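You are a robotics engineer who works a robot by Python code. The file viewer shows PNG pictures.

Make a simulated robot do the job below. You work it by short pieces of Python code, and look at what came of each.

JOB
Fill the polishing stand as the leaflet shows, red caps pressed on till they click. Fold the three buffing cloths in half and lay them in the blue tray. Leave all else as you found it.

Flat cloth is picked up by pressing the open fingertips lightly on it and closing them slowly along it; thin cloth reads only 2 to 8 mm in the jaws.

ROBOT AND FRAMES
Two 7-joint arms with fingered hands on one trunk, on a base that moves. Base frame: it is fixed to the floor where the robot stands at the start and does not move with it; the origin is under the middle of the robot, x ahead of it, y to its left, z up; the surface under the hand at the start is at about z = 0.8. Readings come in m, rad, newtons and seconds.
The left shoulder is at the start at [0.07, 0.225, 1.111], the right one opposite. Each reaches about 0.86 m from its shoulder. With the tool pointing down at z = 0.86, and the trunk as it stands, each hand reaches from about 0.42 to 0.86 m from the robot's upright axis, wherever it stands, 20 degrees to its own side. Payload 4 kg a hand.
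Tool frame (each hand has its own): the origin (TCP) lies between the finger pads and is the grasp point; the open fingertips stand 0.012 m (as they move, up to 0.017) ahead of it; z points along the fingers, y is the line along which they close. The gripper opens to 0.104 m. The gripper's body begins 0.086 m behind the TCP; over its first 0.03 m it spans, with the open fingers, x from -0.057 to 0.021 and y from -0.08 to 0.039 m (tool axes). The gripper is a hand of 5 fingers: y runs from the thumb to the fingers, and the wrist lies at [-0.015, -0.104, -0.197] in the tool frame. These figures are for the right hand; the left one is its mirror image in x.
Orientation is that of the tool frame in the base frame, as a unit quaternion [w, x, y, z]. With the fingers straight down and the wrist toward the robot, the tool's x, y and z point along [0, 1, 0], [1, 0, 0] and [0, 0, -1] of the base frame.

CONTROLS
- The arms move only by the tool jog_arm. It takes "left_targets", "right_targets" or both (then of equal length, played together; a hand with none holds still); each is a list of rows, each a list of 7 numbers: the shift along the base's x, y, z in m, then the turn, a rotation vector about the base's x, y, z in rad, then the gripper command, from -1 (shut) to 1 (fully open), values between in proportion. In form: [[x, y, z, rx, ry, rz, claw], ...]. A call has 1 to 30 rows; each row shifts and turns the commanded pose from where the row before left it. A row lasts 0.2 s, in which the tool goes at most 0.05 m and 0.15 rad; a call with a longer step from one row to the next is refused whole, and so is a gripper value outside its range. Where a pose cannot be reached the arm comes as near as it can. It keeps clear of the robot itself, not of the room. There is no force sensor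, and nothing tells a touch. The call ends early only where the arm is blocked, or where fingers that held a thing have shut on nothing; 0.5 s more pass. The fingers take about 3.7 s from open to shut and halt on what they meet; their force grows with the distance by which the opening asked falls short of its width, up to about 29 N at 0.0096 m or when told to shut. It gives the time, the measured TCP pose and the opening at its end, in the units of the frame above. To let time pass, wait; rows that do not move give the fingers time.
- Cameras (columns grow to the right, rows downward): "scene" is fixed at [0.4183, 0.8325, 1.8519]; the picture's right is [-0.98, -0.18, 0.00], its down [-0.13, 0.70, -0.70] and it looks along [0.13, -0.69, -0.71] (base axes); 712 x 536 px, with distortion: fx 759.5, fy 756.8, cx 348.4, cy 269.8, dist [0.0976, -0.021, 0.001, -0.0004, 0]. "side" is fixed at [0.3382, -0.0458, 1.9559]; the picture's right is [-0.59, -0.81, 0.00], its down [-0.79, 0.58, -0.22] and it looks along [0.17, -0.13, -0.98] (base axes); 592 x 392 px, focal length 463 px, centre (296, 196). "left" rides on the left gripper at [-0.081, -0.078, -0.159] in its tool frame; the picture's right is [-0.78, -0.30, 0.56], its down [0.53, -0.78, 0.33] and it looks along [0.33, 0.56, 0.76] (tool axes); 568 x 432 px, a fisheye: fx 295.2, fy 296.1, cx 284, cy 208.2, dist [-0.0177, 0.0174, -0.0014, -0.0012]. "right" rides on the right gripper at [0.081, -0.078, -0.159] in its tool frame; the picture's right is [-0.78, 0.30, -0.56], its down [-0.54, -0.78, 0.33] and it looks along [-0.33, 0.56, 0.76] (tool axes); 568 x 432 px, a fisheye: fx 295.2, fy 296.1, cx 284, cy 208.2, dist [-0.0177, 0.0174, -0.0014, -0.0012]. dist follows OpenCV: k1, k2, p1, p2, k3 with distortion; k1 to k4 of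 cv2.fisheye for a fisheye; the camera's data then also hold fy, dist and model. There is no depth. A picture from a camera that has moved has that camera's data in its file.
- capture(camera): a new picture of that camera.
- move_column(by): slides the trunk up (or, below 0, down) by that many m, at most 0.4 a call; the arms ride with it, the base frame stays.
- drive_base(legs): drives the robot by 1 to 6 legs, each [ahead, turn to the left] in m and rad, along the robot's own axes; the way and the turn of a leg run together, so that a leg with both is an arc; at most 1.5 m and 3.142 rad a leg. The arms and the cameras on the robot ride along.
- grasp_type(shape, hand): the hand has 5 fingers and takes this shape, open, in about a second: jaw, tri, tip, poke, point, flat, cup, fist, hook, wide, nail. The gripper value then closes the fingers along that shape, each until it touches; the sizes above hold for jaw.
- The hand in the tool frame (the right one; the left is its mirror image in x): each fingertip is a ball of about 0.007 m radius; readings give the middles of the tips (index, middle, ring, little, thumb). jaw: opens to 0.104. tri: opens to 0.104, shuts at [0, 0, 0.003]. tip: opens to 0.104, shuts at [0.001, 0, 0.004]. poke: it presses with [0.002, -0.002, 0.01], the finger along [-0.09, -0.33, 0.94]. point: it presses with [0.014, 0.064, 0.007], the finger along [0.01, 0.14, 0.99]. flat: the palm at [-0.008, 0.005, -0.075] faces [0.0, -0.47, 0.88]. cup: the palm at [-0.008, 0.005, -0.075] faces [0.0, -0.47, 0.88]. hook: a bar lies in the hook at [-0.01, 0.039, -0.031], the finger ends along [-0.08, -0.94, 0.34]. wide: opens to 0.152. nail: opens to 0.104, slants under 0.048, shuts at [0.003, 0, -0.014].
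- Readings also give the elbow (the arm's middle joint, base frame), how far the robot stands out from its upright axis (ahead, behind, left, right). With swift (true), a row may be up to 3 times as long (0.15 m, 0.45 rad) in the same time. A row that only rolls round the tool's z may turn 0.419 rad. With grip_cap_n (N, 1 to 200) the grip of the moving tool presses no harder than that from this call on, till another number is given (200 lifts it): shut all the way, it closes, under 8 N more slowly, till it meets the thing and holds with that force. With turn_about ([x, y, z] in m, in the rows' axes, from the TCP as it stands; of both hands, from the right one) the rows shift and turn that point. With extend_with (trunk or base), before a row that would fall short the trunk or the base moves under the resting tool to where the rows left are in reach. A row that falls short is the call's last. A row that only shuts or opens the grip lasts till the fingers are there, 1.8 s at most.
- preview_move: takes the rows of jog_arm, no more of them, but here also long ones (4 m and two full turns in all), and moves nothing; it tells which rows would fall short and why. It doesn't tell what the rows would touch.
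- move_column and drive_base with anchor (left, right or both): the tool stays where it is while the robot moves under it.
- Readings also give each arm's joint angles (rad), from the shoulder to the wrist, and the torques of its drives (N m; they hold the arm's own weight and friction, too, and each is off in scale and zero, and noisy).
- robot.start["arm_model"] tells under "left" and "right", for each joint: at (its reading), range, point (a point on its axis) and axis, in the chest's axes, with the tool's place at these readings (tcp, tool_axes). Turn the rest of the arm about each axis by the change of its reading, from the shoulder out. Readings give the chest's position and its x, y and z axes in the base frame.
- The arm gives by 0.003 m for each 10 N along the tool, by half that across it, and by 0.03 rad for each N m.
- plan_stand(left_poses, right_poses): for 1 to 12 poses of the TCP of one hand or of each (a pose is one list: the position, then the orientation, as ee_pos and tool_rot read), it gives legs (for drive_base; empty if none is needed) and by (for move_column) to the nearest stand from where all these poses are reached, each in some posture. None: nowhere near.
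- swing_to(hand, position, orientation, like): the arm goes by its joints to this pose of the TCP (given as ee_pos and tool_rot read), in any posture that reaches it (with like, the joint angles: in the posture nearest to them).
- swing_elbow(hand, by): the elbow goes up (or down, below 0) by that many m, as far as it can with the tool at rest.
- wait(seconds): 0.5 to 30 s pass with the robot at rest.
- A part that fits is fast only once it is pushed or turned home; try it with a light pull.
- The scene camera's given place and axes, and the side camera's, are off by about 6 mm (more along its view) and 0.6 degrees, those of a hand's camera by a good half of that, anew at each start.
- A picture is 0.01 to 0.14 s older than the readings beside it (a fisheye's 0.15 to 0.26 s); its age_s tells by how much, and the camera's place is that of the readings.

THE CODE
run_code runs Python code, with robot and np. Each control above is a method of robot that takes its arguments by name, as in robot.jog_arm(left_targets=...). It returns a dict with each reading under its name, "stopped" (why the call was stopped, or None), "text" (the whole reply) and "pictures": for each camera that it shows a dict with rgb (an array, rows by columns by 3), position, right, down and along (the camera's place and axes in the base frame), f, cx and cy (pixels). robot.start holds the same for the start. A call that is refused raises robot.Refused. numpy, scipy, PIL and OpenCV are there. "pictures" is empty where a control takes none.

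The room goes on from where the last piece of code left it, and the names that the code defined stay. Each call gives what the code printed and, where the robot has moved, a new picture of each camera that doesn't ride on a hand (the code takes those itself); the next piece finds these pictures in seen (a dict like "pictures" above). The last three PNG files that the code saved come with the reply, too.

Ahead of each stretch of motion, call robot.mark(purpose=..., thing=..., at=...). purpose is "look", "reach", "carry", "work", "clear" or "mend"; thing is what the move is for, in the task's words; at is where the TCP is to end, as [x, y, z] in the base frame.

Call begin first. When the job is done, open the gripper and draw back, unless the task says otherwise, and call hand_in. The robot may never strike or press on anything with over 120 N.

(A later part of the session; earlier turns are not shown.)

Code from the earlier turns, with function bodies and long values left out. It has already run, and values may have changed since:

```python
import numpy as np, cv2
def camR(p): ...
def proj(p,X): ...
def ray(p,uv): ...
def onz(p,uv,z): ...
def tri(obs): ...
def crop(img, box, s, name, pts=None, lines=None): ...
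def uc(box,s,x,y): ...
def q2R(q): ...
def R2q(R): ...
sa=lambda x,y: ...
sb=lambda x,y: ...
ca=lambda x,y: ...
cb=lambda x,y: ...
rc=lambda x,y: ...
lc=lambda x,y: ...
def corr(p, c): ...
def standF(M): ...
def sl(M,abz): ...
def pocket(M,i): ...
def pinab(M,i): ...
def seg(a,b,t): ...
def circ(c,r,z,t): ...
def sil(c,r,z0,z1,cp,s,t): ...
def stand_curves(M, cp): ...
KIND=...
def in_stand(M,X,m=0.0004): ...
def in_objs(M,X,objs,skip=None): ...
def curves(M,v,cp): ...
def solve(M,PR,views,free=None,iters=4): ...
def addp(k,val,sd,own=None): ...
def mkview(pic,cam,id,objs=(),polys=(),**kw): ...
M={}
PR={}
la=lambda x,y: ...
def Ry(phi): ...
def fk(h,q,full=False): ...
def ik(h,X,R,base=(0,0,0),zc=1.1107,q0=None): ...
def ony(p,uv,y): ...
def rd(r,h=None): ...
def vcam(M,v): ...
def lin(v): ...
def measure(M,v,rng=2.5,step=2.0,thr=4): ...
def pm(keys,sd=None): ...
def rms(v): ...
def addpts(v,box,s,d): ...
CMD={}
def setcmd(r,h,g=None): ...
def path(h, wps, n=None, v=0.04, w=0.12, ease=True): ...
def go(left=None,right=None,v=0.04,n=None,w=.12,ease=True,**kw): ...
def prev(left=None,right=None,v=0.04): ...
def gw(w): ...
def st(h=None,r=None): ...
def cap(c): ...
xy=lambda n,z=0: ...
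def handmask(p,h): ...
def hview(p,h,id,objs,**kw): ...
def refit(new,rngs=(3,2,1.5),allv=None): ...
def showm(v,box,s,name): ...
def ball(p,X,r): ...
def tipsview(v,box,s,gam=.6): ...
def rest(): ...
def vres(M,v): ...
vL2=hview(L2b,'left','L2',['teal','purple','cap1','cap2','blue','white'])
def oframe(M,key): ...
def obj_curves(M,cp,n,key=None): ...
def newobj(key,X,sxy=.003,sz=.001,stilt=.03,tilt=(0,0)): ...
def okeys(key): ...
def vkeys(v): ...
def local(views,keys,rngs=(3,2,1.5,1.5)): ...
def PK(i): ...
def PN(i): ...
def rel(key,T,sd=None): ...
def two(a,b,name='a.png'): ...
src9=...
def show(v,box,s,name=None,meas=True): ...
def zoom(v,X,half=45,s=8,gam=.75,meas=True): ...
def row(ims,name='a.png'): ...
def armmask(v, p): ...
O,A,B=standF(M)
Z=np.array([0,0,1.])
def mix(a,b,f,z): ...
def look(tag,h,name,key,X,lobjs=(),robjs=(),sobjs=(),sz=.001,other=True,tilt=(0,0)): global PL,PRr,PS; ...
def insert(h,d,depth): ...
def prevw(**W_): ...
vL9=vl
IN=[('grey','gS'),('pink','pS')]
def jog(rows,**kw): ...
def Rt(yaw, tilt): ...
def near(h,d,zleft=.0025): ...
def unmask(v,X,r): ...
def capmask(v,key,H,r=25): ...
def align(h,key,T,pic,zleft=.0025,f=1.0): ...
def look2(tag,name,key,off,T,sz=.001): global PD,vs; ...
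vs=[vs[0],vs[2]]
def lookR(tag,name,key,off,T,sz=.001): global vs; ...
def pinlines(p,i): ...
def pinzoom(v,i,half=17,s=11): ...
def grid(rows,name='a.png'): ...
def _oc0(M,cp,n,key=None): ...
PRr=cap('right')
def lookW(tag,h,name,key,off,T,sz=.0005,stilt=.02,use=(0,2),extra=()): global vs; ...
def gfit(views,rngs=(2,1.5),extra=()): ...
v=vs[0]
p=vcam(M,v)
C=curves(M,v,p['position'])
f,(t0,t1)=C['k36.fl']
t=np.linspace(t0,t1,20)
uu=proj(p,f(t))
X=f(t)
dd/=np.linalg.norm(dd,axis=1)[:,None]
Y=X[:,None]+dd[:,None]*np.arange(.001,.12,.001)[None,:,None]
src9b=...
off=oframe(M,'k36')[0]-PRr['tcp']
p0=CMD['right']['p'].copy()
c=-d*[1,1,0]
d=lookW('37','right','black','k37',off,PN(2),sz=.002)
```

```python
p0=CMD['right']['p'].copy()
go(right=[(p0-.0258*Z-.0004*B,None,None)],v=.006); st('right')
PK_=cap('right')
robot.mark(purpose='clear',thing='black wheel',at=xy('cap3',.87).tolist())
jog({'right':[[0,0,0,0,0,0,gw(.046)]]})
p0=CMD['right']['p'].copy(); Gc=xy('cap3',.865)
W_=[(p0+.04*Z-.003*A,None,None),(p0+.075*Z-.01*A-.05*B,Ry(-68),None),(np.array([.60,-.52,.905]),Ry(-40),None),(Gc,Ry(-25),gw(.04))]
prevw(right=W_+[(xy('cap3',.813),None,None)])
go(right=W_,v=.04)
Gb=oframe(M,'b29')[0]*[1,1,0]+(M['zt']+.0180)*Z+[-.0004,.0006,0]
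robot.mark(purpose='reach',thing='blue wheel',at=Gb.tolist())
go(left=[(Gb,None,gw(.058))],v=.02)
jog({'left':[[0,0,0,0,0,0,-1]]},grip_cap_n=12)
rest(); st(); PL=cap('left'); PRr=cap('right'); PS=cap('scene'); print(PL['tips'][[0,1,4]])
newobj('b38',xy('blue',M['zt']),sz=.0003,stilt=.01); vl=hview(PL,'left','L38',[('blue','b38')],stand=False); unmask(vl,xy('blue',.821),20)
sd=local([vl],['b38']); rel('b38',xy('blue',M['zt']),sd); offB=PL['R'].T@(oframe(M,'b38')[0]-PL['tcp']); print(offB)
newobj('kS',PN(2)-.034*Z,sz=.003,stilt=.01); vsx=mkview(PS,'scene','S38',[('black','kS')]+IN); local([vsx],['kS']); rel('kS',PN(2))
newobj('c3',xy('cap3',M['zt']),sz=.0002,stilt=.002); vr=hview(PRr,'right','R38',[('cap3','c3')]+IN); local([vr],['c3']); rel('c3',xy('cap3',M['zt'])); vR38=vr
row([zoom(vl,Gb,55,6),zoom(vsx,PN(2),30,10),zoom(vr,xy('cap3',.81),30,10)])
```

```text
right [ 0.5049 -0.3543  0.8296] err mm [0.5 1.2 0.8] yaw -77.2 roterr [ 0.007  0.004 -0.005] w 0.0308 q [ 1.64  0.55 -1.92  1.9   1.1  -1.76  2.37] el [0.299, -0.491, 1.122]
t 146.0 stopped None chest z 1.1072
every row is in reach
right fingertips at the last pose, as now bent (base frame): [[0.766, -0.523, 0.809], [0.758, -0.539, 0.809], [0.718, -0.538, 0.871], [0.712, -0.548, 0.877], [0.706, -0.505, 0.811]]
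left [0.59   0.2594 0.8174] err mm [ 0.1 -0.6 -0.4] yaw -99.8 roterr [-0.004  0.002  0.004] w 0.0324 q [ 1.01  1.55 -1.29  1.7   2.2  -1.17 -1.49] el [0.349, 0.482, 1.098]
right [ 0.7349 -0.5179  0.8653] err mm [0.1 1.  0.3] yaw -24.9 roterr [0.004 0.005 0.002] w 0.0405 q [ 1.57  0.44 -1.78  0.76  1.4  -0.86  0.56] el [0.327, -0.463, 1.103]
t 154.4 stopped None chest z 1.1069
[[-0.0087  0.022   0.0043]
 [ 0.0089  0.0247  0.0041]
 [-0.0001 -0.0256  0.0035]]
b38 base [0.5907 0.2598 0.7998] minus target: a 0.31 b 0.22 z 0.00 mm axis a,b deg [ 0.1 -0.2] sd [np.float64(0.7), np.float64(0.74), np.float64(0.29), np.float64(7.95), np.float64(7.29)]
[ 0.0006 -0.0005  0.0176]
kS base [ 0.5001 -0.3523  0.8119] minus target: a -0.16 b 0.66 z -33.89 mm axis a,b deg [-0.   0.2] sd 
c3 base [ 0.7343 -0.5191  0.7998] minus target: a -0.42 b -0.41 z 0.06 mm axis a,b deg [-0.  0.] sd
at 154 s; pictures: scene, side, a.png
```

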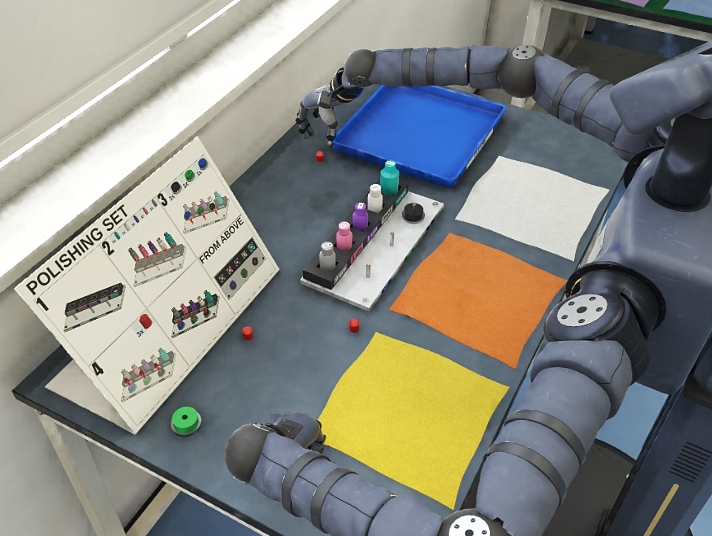

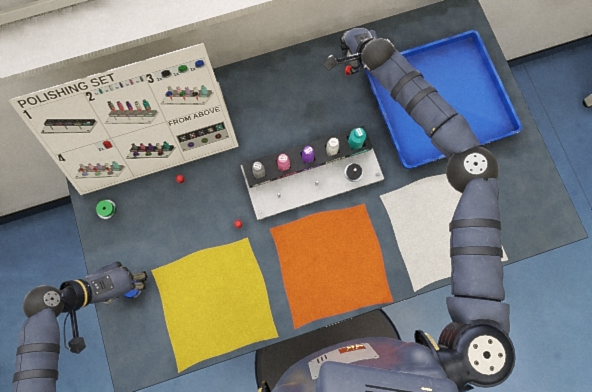

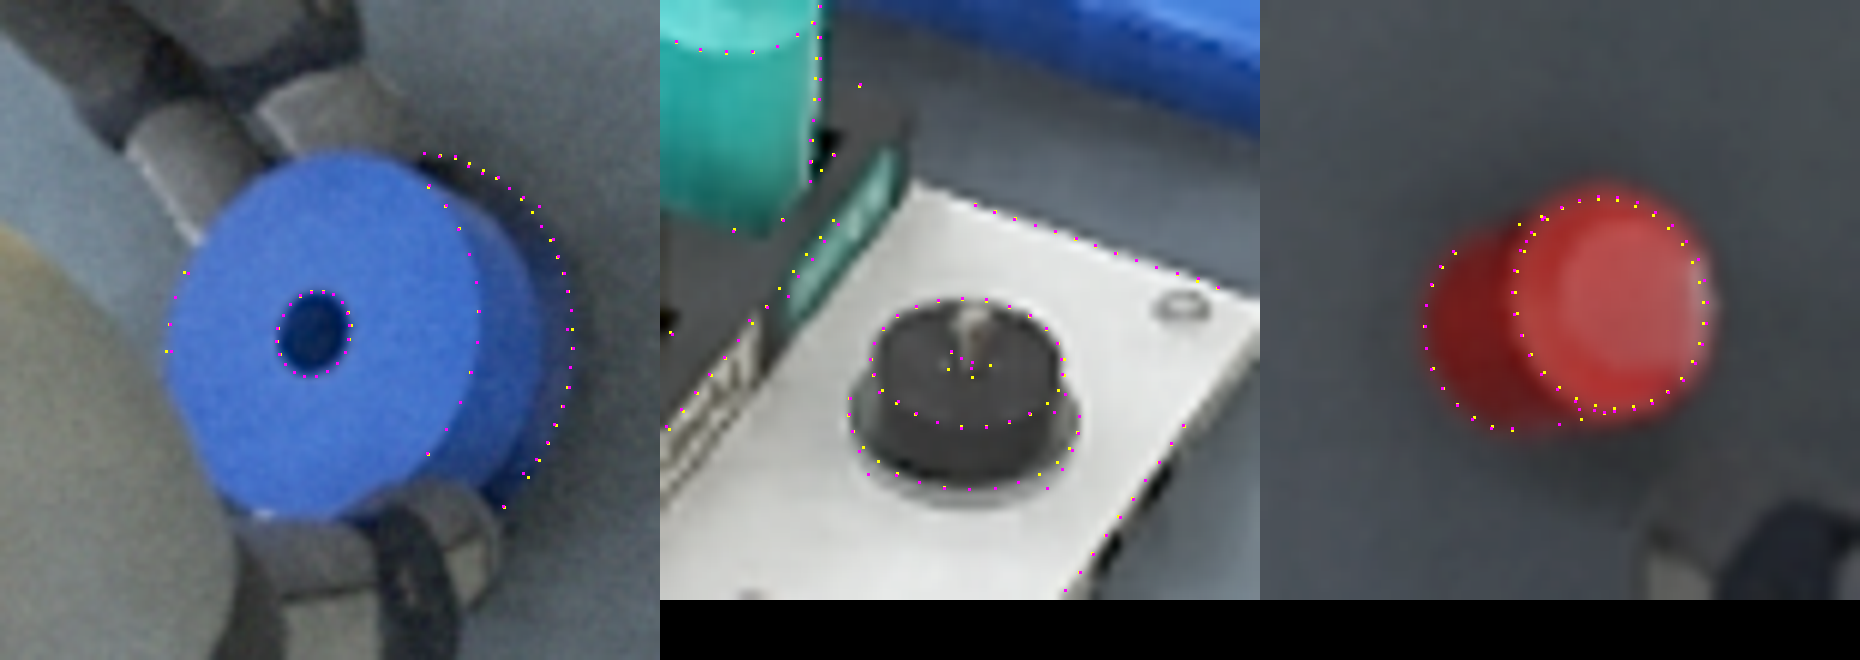

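```python
IN.append(('black','kS'))
Rb=Ry(-103); T=PN(0)+.004*Z-Rb@offB; p0=CMD['left']['p'].copy()
W_=[(p0+[-.002,-.004,.012],None,None),(mix(p0,T,.45,.848)-.02*A,None,None),(mix(p0,T,.93,T[2]+.004),Rb,None),(T,Rb,None)]
prevw(left=W_+[(T-.038*Z,None,None)])
robot.mark(purpose='carry',thing='blue wheel',at=(T-.038*Z).tolist())
go(left=W_,v=.021)
d=lookW('39','left','blue','b39',Rb@offB,PN(0),use=(0,)); print('in hand',PL['R'].T@(oframe(M,'b39')[0]-PL['tcp']),offB,PL['tips'][[0,1,4]])
row([zoom(vs[0],PN(0),55,7),show(vs[0],(168,0,568,432),1.8)])
```

```text
every row is in reach
left fingertips at the last pose, as now bent (base frame): [[0.548, -0.184, 0.825], [0.565, -0.19, 0.825], [0.587, -0.164, 0.893], [0.598, -0.166, 0.898], [0.567, -0.14, 0.826]]
left [ 0.5617 -0.1642  0.8669] err mm [-0.1 -0.4 -0.5] yaw -102.7 roterr [0.002 0.002 0.004] w 0.0316 q [ 1.34  0.56 -1.39  1.7   1.63 -1.05 -0.41] el [0.539, 0.238, 1.044]
t 160.3 stopped None chest z 1.1073
L39_0=0.0002 L39_1=0.0004 L39_2=-0.0004 L39_3=0.0006 L39_4=-0.0019 L39_5=-0.0015
b39 base [ 0.562  -0.1627  0.8497] minus target: a -0.75 b 0.54 z 3.90 mm axis a,b deg [-0.7 -1.1] sd [np.float64(0.2), np.float64(0.32), np.float64(0.37), np.float64(9.58), np.float64(7.76)]
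in hand [ 0.0001 -0.0015  0.0172] [ 0.0006 -0.0005  0.0176] [[-0.0087  0.022   0.0043]
 [ 0.0095  0.0216  0.0034]
 [-0.0011 -0.0249  0.0028]]
at 160 s; pictures: scene, side, a.png
```

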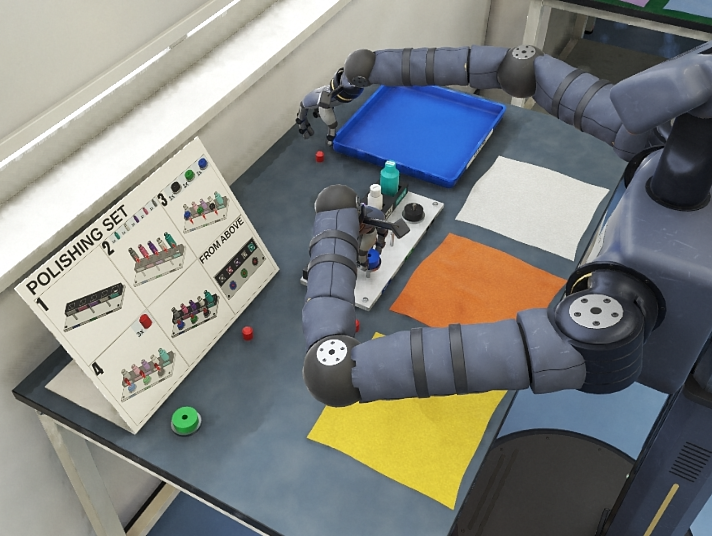

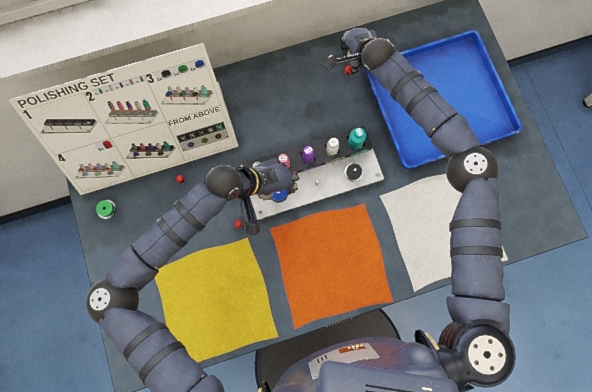

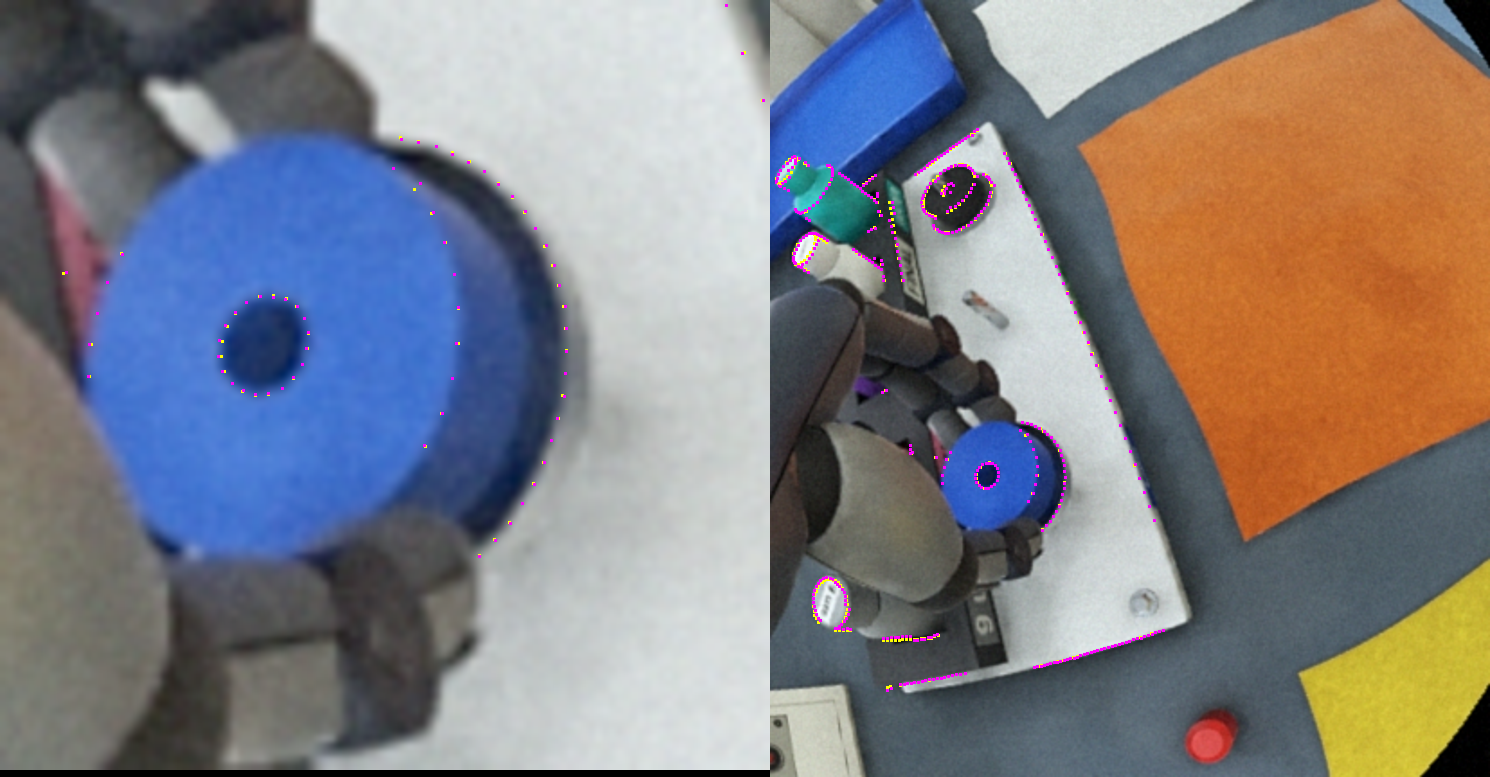

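```python
def wheel_on(h,name,key,tag,i,d,use):
    pic=PL if h=='left' else PRr
    off=oframe(M,key)[0]-pic['tcp']; p0=CMD[h]['p'].copy(); c=-d*[1,1,0]
    go(**{h:[(p0+c-(d[2]-.0015)*Z,None,None),(p0+c-(d[2]+.008)*Z,None,None)]},v=.003)
    d=lookW(tag,h,name,key+'i',off,PN(i),sz=.002,use=use); pic=PL if h=='left' else PRr
    o2=oframe(M,key+'i')[0]-pic['tcp']; print('in hand',o2,off)
    if d[2]<-.006 and np.linalg.norm(d[:2])<.0015:
        p0=CMD[h]['p'].copy(); go(**{h:[(p0-(.0335+d[2])*Z,None,None)]},v=.006); st(h); return True
    return False
ok=wheel_on('left','blue','b39','40',0,d,(0,)); print(ok)
a=zoom(vs[0],PN(0),55,7); PL=cap('left'); row([a,crop(PL['rgb'],(230,200,350,320),6,None)])
```

```text
left [ 0.562  -0.1652  0.855 ] err mm [-0.4 -0.6 -0.5] yaw -102.7 roterr [0.002 0.004 0.004] w 0.0313 q [ 1.32  0.56 -1.4   1.69  1.62 -1.03 -0.42] el [0.538, 0.237, 1.038]
t 162.2 stopped None chest z 1.1073
L40_0=0.0000 L40_1=0.0001 L40_2=-0.0009 L40_3=-0.0007 L40_4=-0.0014 L40_5=-0.0004
b39i base [ 0.5623 -0.1632  0.8387] minus target: a -0.36 b 0.20 z -7.12 mm axis a,b deg [ 0.2 -1. ] sd [np.float64(0.22), np.float64(0.39), np.float64(0.54), np.float64(9.82), np.float64(7.88)]
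in hand [ 0.0003  0.002  -0.0163] [ 0.0003  0.0015 -0.0172]
left [ 0.5625 -0.1653  0.8292] err mm [ 0.1 -0.7  0.1] yaw -102.7 roterr [0.    0.004 0.004] w 0.0321 q [ 1.28  0.56 -1.43  1.67  1.6  -0.98 -0.45] el [0.536, 0.237, 1.029]
t 163.7 stopped None chest z 1.1083
True
at 164 s; pictures: scene, side, a.png
```

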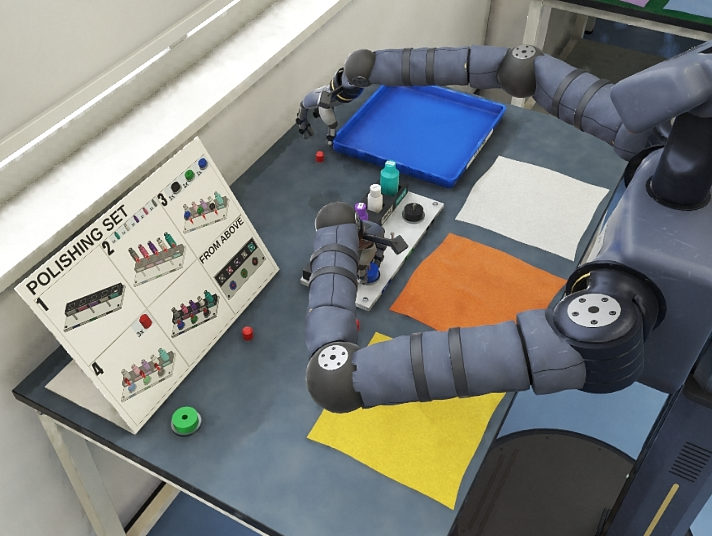

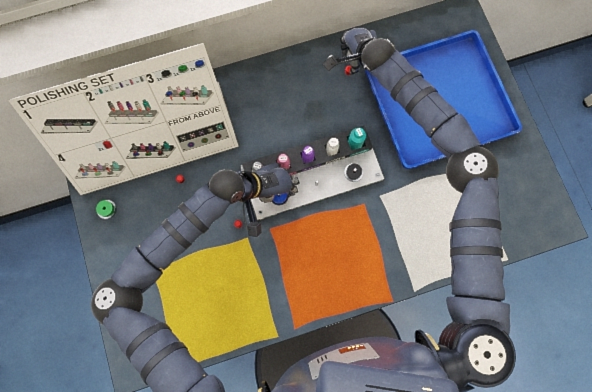

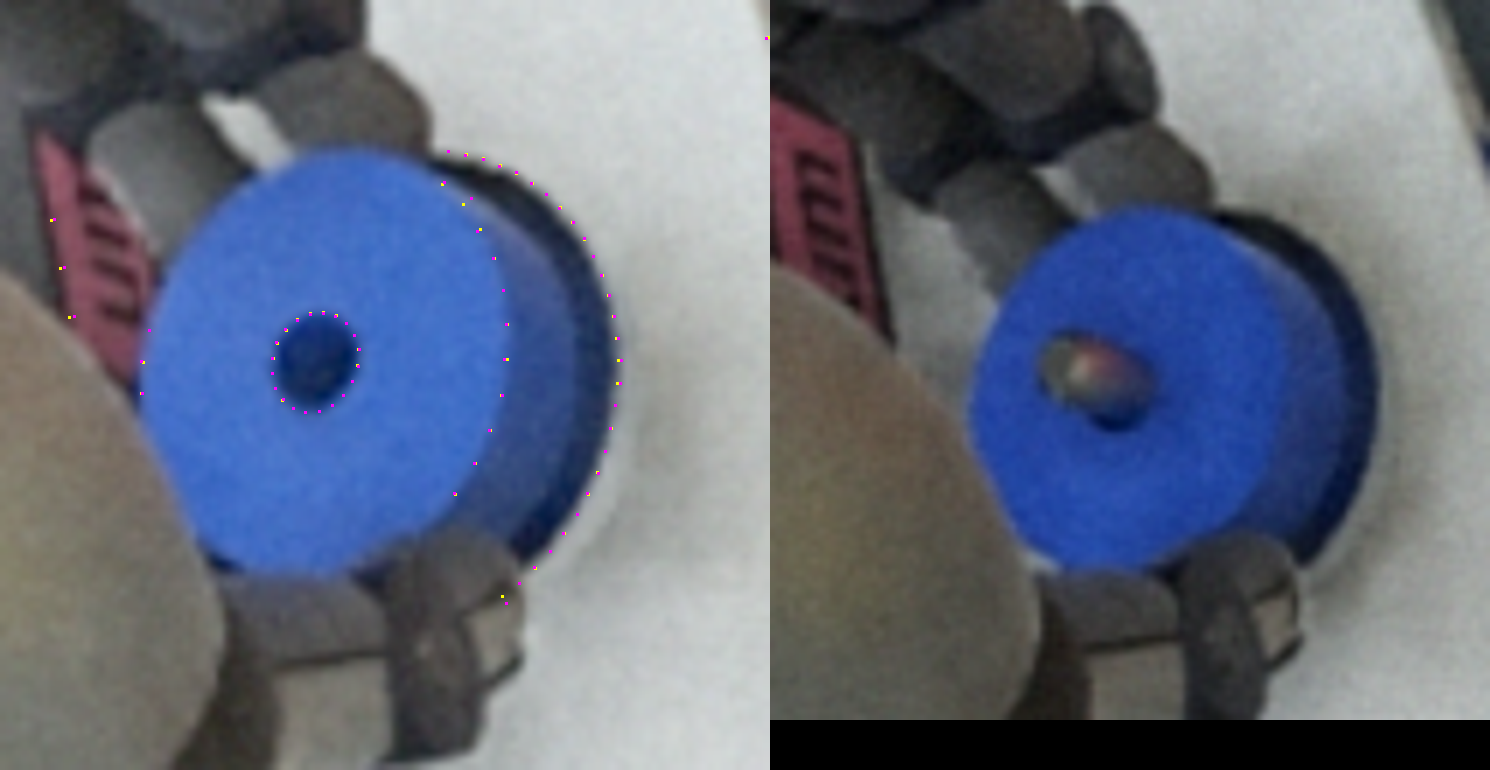

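```python
newobj('b41',PN(0)-.034*Z,sz=.001,stilt=.04)
vl=hview(PL,'left','L41',[('blue','b41')]+IN); unmask(vl,PN(0)-.013*Z,24); vl['skip']=['b41.hole']
local([vl],['b41']); rel('b41',PN(0)); pm(vkeys(vl))
p=vcam(M,vl); t=np.linspace(0,2*np.pi,30); c,R=oframe(M,'b41'); box=(255,230,315,290)
ln=[proj(p,circ(PN(0),.003,PN(0)[2],t)),proj(p,circ(PN(0),.004,c[2]+M['wH'],t)),proj(p,circ(c+R[:,2]*M['wH'],M['whr'],c[2]+M['wH'],t))]
im=((PL['rgb']/255.)**.7*255).astype(np.uint8)
vk=hview(PK_,'right','R41',IN); local([vk],[]); p2=vcam(M,vk); im2=((PK_['rgb']/255.)**.6*255).astype(np.uint8)
row([crop(im,box,10,None),crop(im,box,10,None,lines=ln),crop(im2,(262,232,322,292),10,None,lines=[proj(p2,circ(PN(2),.003,PN(2)[2],t)),proj(p2,circ(PN(2),.004,c[2]+M['wH'],t))])])
pinzoom(vl,1).save('b.png')
```

```text
b41 base [ 0.5628 -0.1636  0.8135] minus target: a 0.27 b -0.05 z -32.35 mm axis a,b deg [-0.2  0.1] sd 
L41_0=-0.0008 L41_1=-0.0001 L41_2=-0.0018 L41_3=-0.0004 L41_4=-0.0014 L41_5=-0.0008
at 164 s; pictures: a.png, b.png
```

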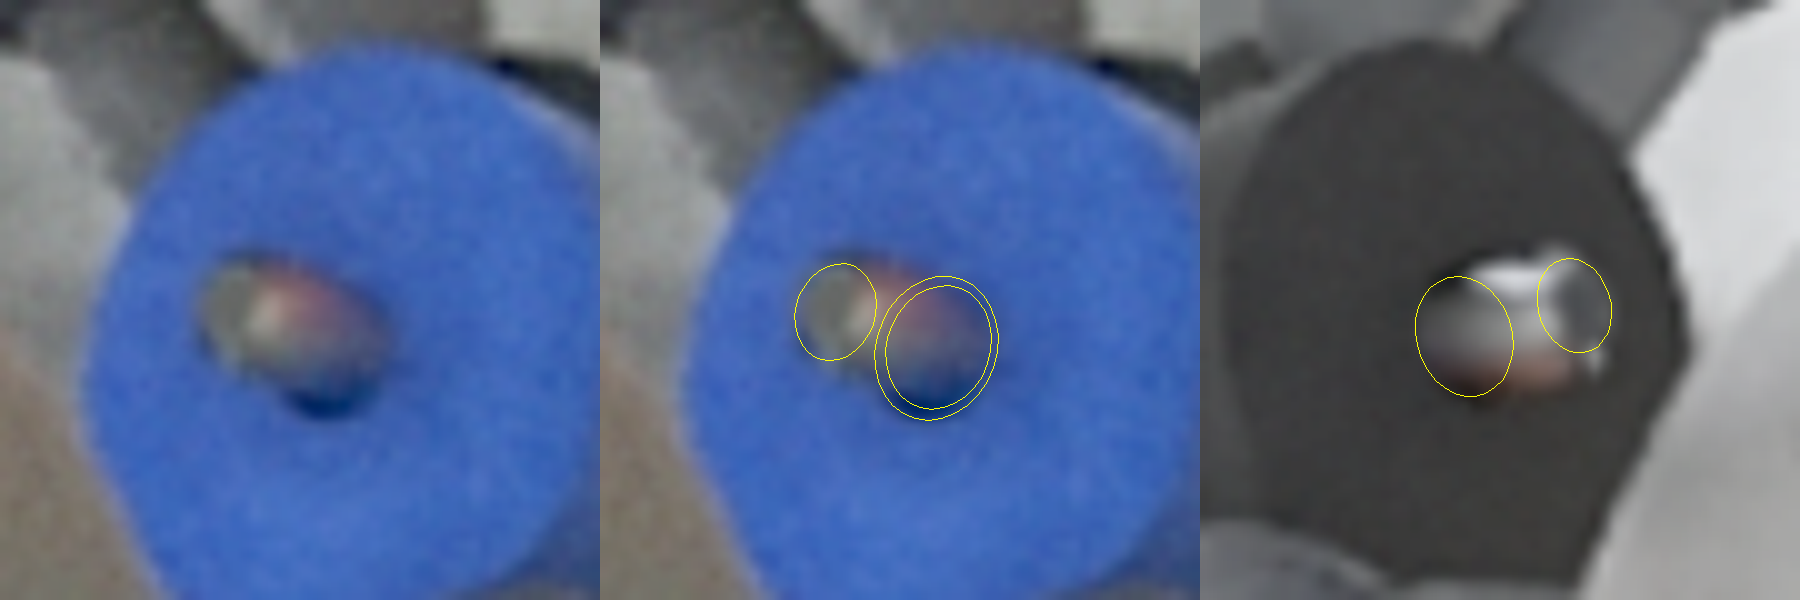

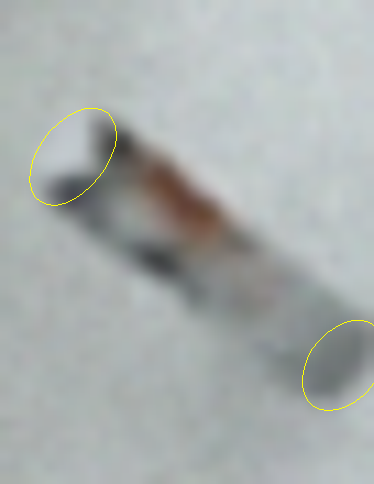

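```python
newobj('bS',PN(0)-.034*Z,sz=.0005,stilt=.005,sxy=.0005); IN.append(('blue','bS'))
p0=CMD['left']['p'].copy(); Gg=xy('green',M['zt']+.018)+[0,.0004,0]; Rg_=Ry(-62)
W_=[(p0+.04*Z-.003*A,None,None),(p0+.065*Z-.012*A+.06*B,Ry(-98),None),(mix(p0,Gg,.8,.885)-.01*A,Ry(-68),gw(.06)),(Gg+.03*Z,Rg_,None),(Gg,None,None)]
prevw(left=W_)
robot.mark(purpose='clear',thing='blue wheel',at=W_[1][0].tolist())
jog({'left':[[0,0,-.0007,0,0,0,gw(.05)]]})
robot.mark(purpose='reach',thing='green wheel',at=Gg.tolist())
go(left=W_,v=.038); st('left')
jog({'left':[[0,0,0,0,0,0,-1]]},grip_cap_n=12)
rest(); st('left'); PL=cap('left'); PS=cap('scene'); print(PL['tips'][[0,1,4]])
newobj('n42',xy('green',M['zt']),sz=.0003,stilt=.01); vl=hview(PL,'left','L42',[('green','n42'),'cap1'],stand=False); unmask(vl,xy('green',.821),20)
sd=local([vl],['n42']); rel('n42',xy('green',M['zt']),sd); offG=PL['R'].T@(oframe(M,'n42')[0]-PL['tcp']); print(offG)
vsx=mkview(PS,'scene','S42',IN); PR['bSz']=(M['bSz'],.003); local([vsx],['bS']); rel('bS',PN(0))
row([zoom(vl,Gg,55,6),zoom(vsx,PN(0),30,10)])
```

```text
every row is in reach
left fingertips at the last pose, as now bent (base frame): [[0.798, 0.185, 0.813], [0.814, 0.192, 0.814], [0.816, 0.223, 0.883], [0.827, 0.229, 0.887], [0.784, 0.23, 0.814]]
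left [0.7961 0.2074 0.8165] err mm [-0.2 -0.4 -1.3] yaw -61.9 roterr [0.001 0.002 0.002] w 0.0602 q [ 1.18  1.08 -1.25  1.12  1.92 -1.02 -0.9 ] el [0.464, 0.392, 1.049]
t 169.2 stopped None chest z 1.1087
left [0.7965 0.2075 0.8167] err mm [ 0.2 -0.3 -1.1] yaw -61.9 roterr [0.    0.    0.002] w 0.0335 q [ 1.18  1.08 -1.25  1.12  1.92 -1.02 -0.9 ] el [0.464, 0.393, 1.049]
t 171.6 stopped None chest z 1.1086
[[-0.009   0.0225  0.0041]
 [ 0.0077  0.0238  0.0033]
 [ 0.0002 -0.0259  0.0032]]
n42 base [0.7957 0.2078 0.7998] minus target: a -0.64 b 0.13 z -0.02 mm axis a,b deg [ 0.4 -0.1] sd [np.float64(0.4), np.float64(0.44), np.float64(0.28), np.float64(8.81), np.float64(6.87)]
[-0.0006 -0.0006  0.0169]
bS base [ 0.563  -0.1634  0.8119] minus target: a 0.39 b 0.22 z -33.88 mm axis a,b deg [0. 0.] sd
at 172 s; pictures: scene, side, a.png
```

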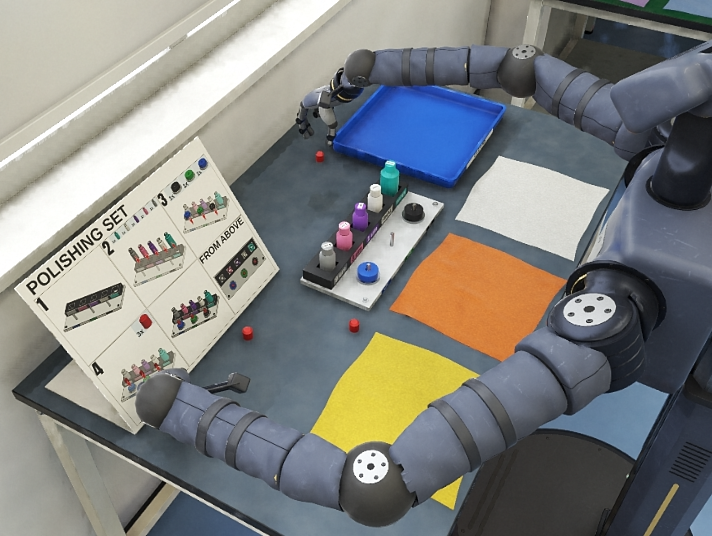

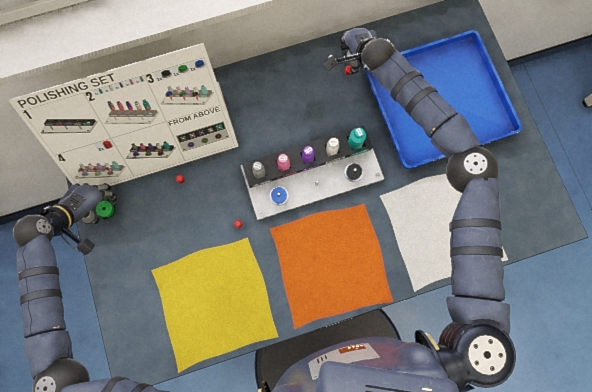

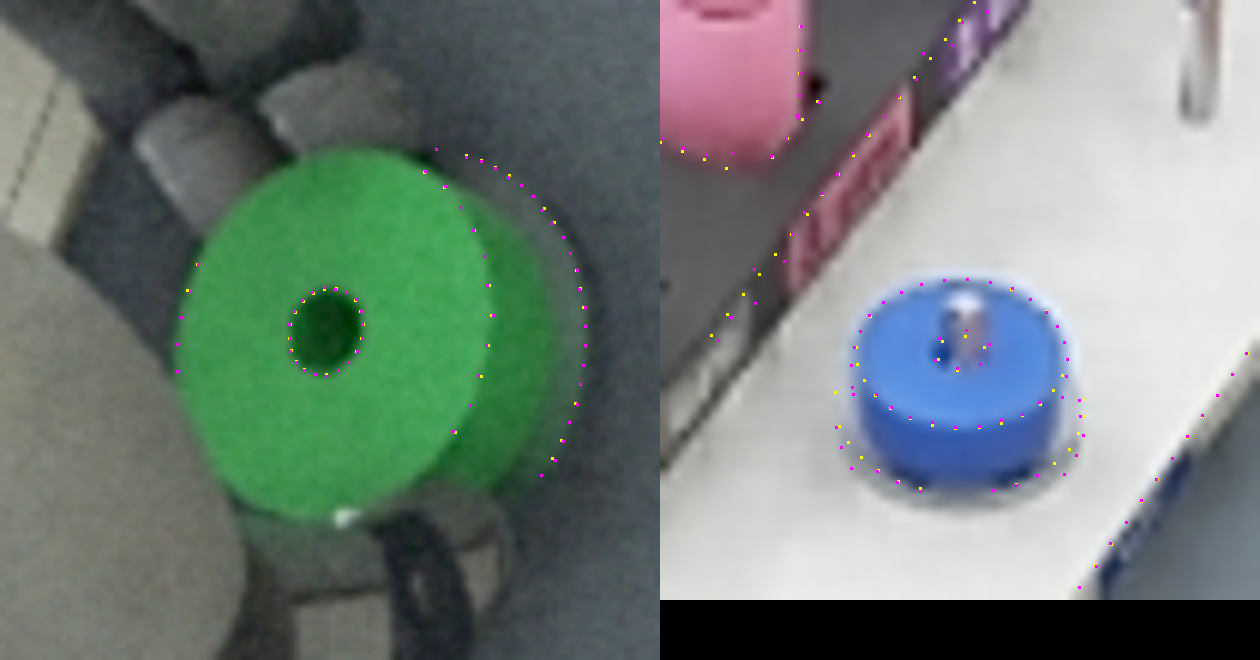

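```python
Rb=Ry(-101); T=PN(1)+.004*Z-Rb@offG; p0=CMD['left']['p'].copy()
W_=[(p0+[-.004,-.003,.012],None,None),(np.array([.66,.07,.85]),Ry(-80),None),(sl(M,[-.062,.17,.873])[0],Ry(-98),None),(sl(M,[-.052,.03,.873])[0],Rb,None),(T,Rb,None)]
prevw(left=W_+[(T-.038*Z,None,None)])
robot.mark(purpose='carry',thing='green wheel',at=(T-.038*Z).tolist())
go(left=W_,v=.023)
d=lookW('43','left','green','n43',Rb@offG,PN(1),use=(0,)); print('in hand',PL['R'].T@(oframe(M,'n43')[0]-PL['tcp']),offG,PL['tips'][[0,1,4]])
row([zoom(vs[0],PN(1),55,7),show(vs[0],(168,0,568,432),1.8)])
```

```text
every row is in reach
left fingertips at the last pose, as now bent (base frame): [[0.518, -0.28, 0.824], [0.535, -0.284, 0.824], [0.556, -0.258, 0.892], [0.568, -0.259, 0.897], [0.536, -0.234, 0.825]]
left [ 0.5318 -0.2599  0.8661] err mm [ 0.  -1.  -0.6] yaw -100.9 roterr [ 0.002 -0.002  0.002] w 0.0327 q [ 1.36  0.3  -1.43  1.55  1.51 -1.01 -0.23] el [0.543, 0.1491, 1.044]
t 178.4 stopped None chest z 1.1084
L43_0=0.0002 L43_1=0.0008 L43_2=-0.0009 L43_3=-0.0004 L43_4=-0.0018 L43_5=-0.0000
n43 base [ 0.5315 -0.2572  0.8496] minus target: a -0.17 b 1.04 z 3.76 mm axis a,b deg [ 3.3 -1.3] sd [np.float64(0.19), np.float64(0.3), np.float64(0.37), np.float64(8.62), np.float64(7.41)]
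in hand [-0.0008 -0.0026  0.0165] [-0.0006 -0.0006  0.0169] [[-0.0089  0.0223  0.0037]
 [ 0.0094  0.0223  0.0036]
 [ 0.0012 -0.0258  0.0024]]
at 178 s; pictures: scene, side, a.png
```

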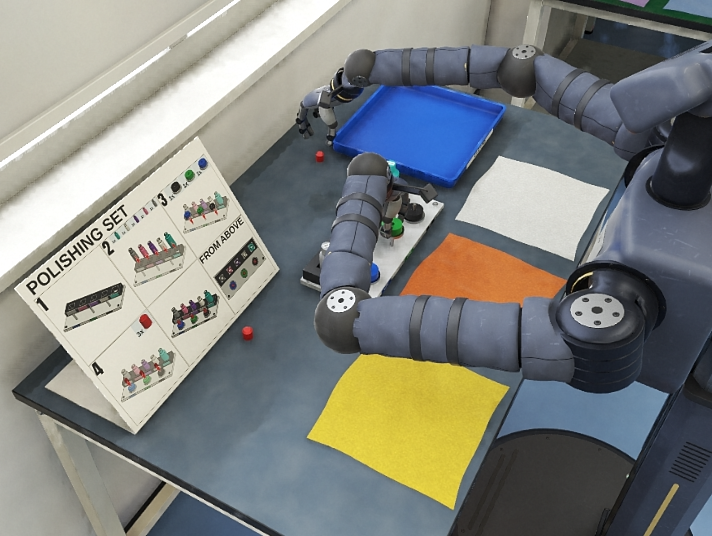

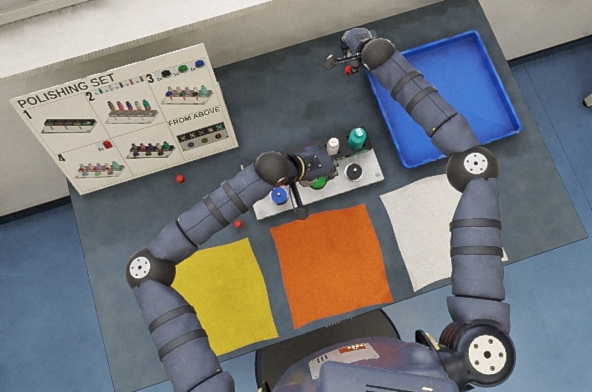

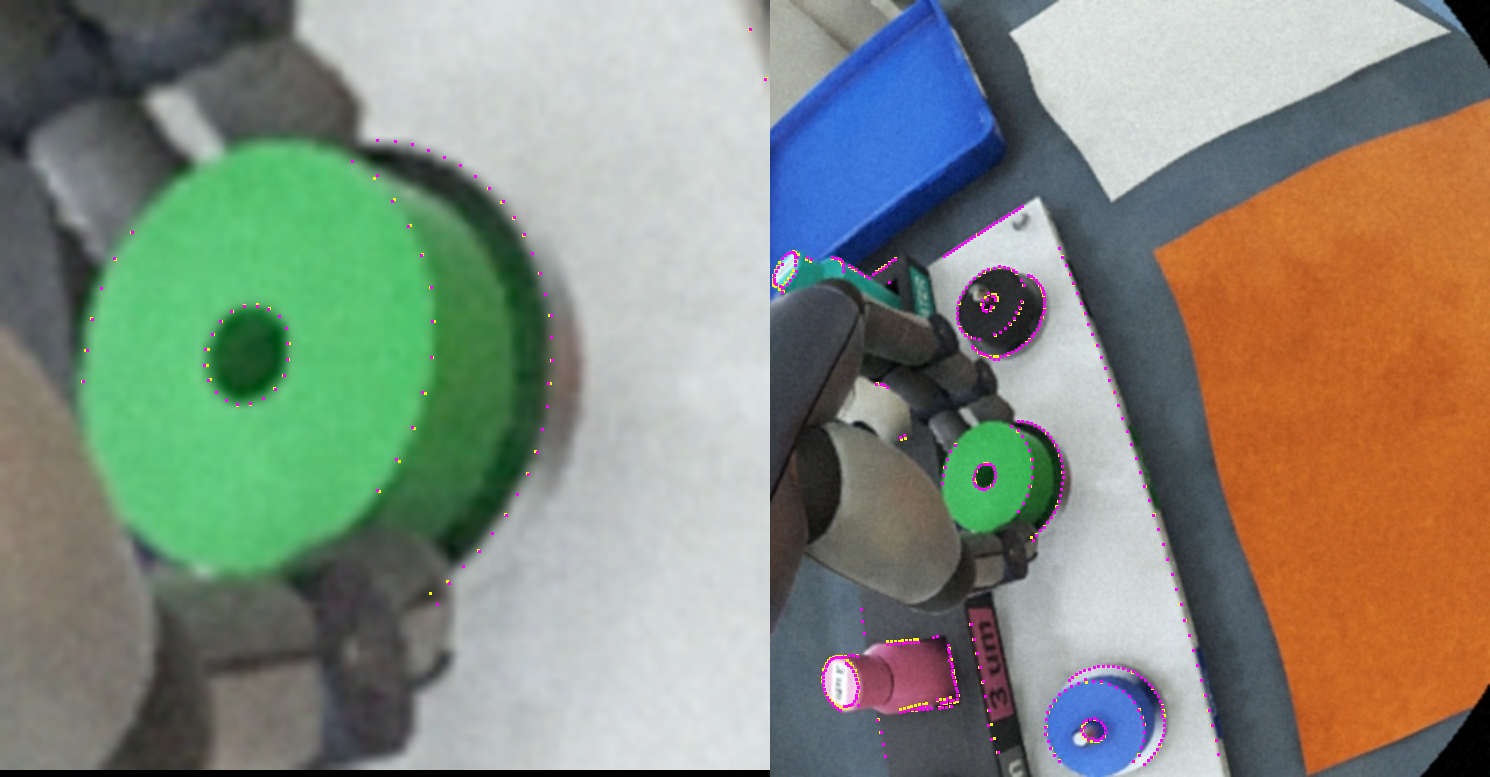

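```python
off=align('left','n43',PN(1),PL,zleft=.002,f=1.0)
d=lookW('44','left','green','n44',off,PN(1),use=(0,))
ok=False
if np.linalg.norm(d[:2])<.0015: ok=wheel_on('left','green','n44','45',1,d,(0,))
print(ok)
a=zoom(vs[0],PN(1),55,7); PL=cap('left'); row([a,crop(PL['rgb'],(230,200,350,320),6,None)])
```

```text
left [ 0.5303 -0.2599  0.8644] err mm [-0.5 -0.6 -0.7] yaw -100.9 roterr [0.006 0.006 0.002] w 0.0321 q [ 1.35  0.32 -1.44  1.61  1.44 -0.97 -0.2 ] el [0.543, 0.157, 1.042]
t 179.8 stopped None chest z 1.1084
L44_0=0.0003 L44_1=0.0008 L44_2=-0.0009 L44_3=-0.0002 L44_4=-0.0017 L44_5=-0.0007
n44 base [ 0.5302 -0.2573  0.848 ] minus target: a -1.35 b 0.54 z 2.21 mm axis a,b deg [ 0.9 -0.3] sd [np.float64(0.19), np.float64(0.32), np.float64(0.36), np.float64(8.43), np.float64(7.26)]
left [ 0.5315 -0.2605  0.8542] err mm [-0.4 -0.2 -0.7] yaw -100.9 roterr [0.008 0.006 0.002] w 0.0321 q [ 1.35  0.32 -1.46  1.59  1.45 -0.95 -0.21] el [0.543, 0.156, 1.04]
t 181.5 stopped None chest z 1.1067
L45_0=0.0001 L45_1=0.0009 L45_2=-0.0008 L45_3=0.0002 L45_4=-0.0018 L45_5=-0.0004
n44i base [ 0.531  -0.2575  0.8384] minus target: a -0.52 b 0.66 z -7.44 mm axis a,b deg [ 1.2 -0.3] sd [np.float64(0.23), np.float64(0.4), np.float64(0.5), np.float64(9.01), np.float64(7.49)]
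in hand [-0.0005  0.003  -0.0158] [-0.0001  0.0026 -0.0164]
left [ 0.5315 -0.2605  0.8287] err mm [-0.4 -0.2 -0.1] yaw -100.9 roterr [0.006 0.006 0.002] w 0.0321 q [ 1.31  0.31 -1.48  1.58  1.42 -0.91 -0.23] el [0.54, 0.156, 1.026]
t 182.8 stopped None chest z 1.1068
True
at 183 s; pictures: scene, side, a.png
```

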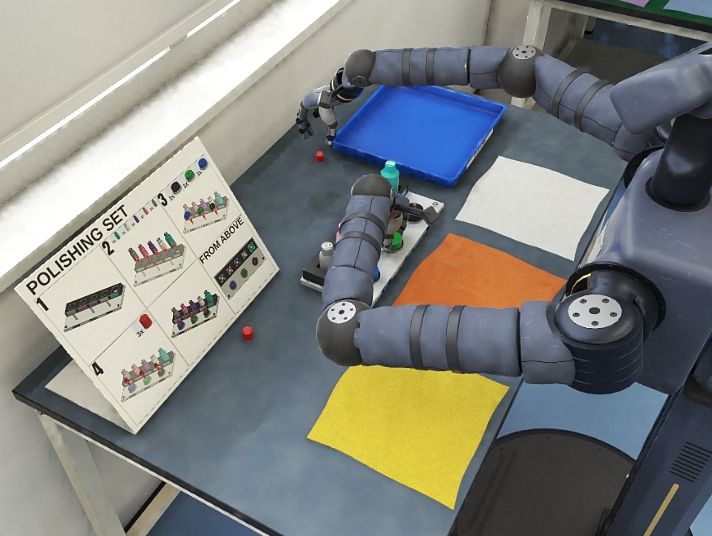

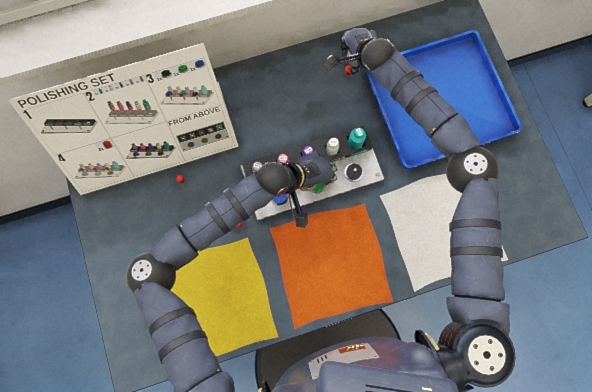

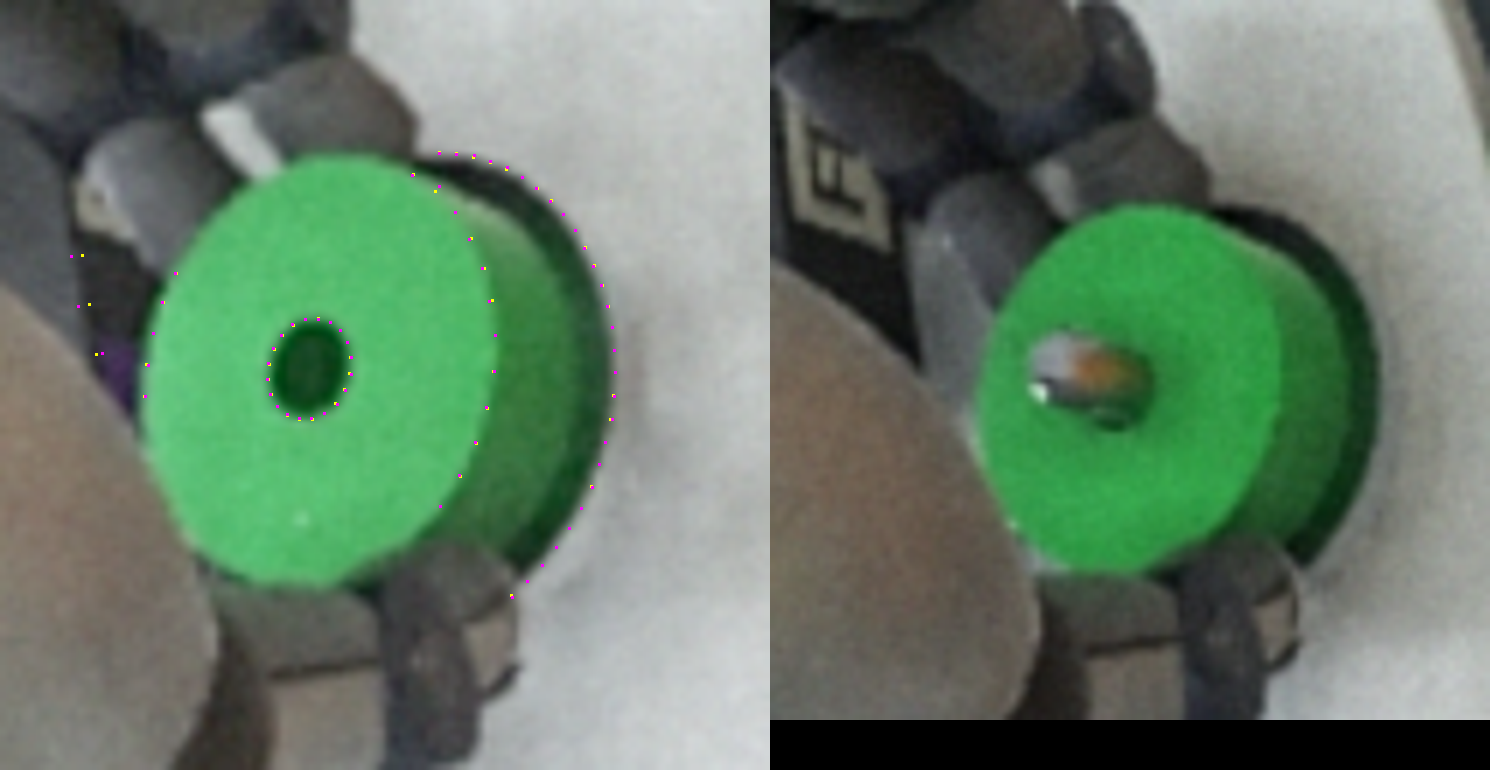

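```python
newobj('nS',PN(1)-.034*Z,sz=.0005,stilt=.005,sxy=.0005); IN.append(('green','nS'))
p0=CMD['left']['p'].copy(); Gc2=xy('cap2',M['zt']+.0145); Rc_=Ry(-100)
W_=[(p0+.04*Z-.003*A,Ry(-101),None),(p0+.052*Z-.012*A+.04*B,None,None),(mix(p0,Gc2,.85,.872),Rc_,gw(.036)),(Gc2+.03*Z,Rc_,None)]
robot.mark(purpose='clear',thing='green wheel',at=W_[1][0].tolist())
jog({'left':[[0,0,-.0007,0,0,0,gw(.05)]]})
robot.mark(purpose='reach',thing='red cap',at=Gc2.tolist())
go(left=W_,v=.035)
rest(); st('left'); PL=cap('left'); PS=cap('scene')
src12=r'''
_oc02=_oc0
def _oc0(M,cp,n,key=None):
    C=_oc02(M,cp,n,key); key=key or n
    if KIND[n]=='c':
        c=(M[key+'x'],M[key+'y']); z0=M['zt']+M.get(key+'z',0); an=np.arctan2(cp[1]-c[1],cp[0]-c[0])
        C[f'{key}.top']=(lambda t: circ(c,M['cr'],z0+M['cH'],t+an),(-1.9,1.9))
        C[f'{key}.top2']=(lambda t: circ(c,M['ctr'],z0+M['ctH'],t+an),(0,2*np.pi))
    return C
'''
open('lib12.py','w').write(src12); exec(src12)
addp('ctr',.0062,.001); addp('ctH',.0198,.002); M['cr']=.0088; M['cH']=.017
newobj('c2',xy('cap2',M['zt']),sz=.0001,stilt=.001); vl=hview(PL,'left','L46',[('cap2','c2')]+IN); local([vl],['c2','nS'])
Vc=[vl,vR38,vL2,vL9]
for rng in (1.5,1.2,1.2):
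    for v in Vc: measure(M,v,rng,step=1.5)
    sd=solve(M,PR,Vc,free=['cr','cH','ctr','ctH','c2x','c2y','c3x','c3y','cap1x','cap1y','cap2x','cap2y'],iters=3)
pm(['cr','cH','ctr','ctH','c2x','c2y','c3x','c3y','cap1x','cap1y'],sd); rel('nS',PN(1))
row([zoom(vl,xy('cap2',.81),25,13),zoom(vR38,xy('cap3',.81),25,13),zoom(vl,PN(0)-.015*Z,25,12)]); vL46=vl
```

```text
left [ 0.5668 -0.0398  0.8437] err mm [-0.2  0.1 -0.6] yaw -99.8 roterr [ 0.002 -0.002  0.004] w 0.0365 q [ 1.24  0.93 -1.37  1.91  1.68 -1.   -0.55] el [0.493, 0.352, 1.044]
t 187.3 stopped None chest z 1.1084
cr=0.0088(0.1) cH=0.0173(0.2) ctr=0.0061(0.1) ctH=0.0208(0.2) c2x=0.5671(0.1) c2y=-0.0399(0.1) c3x=0.7344(0.1) c3y=-0.5195(0.1) cap1x=0.7507(0.2) cap1y=0.0128(0.1)
nS base [ 0.5318 -0.2581  0.8121] minus target: a 0.39 b 0.23 z -33.74 mm axis a,b deg [-0.   0.1] sd
at 187 s; pictures: scene, side, a.png
```

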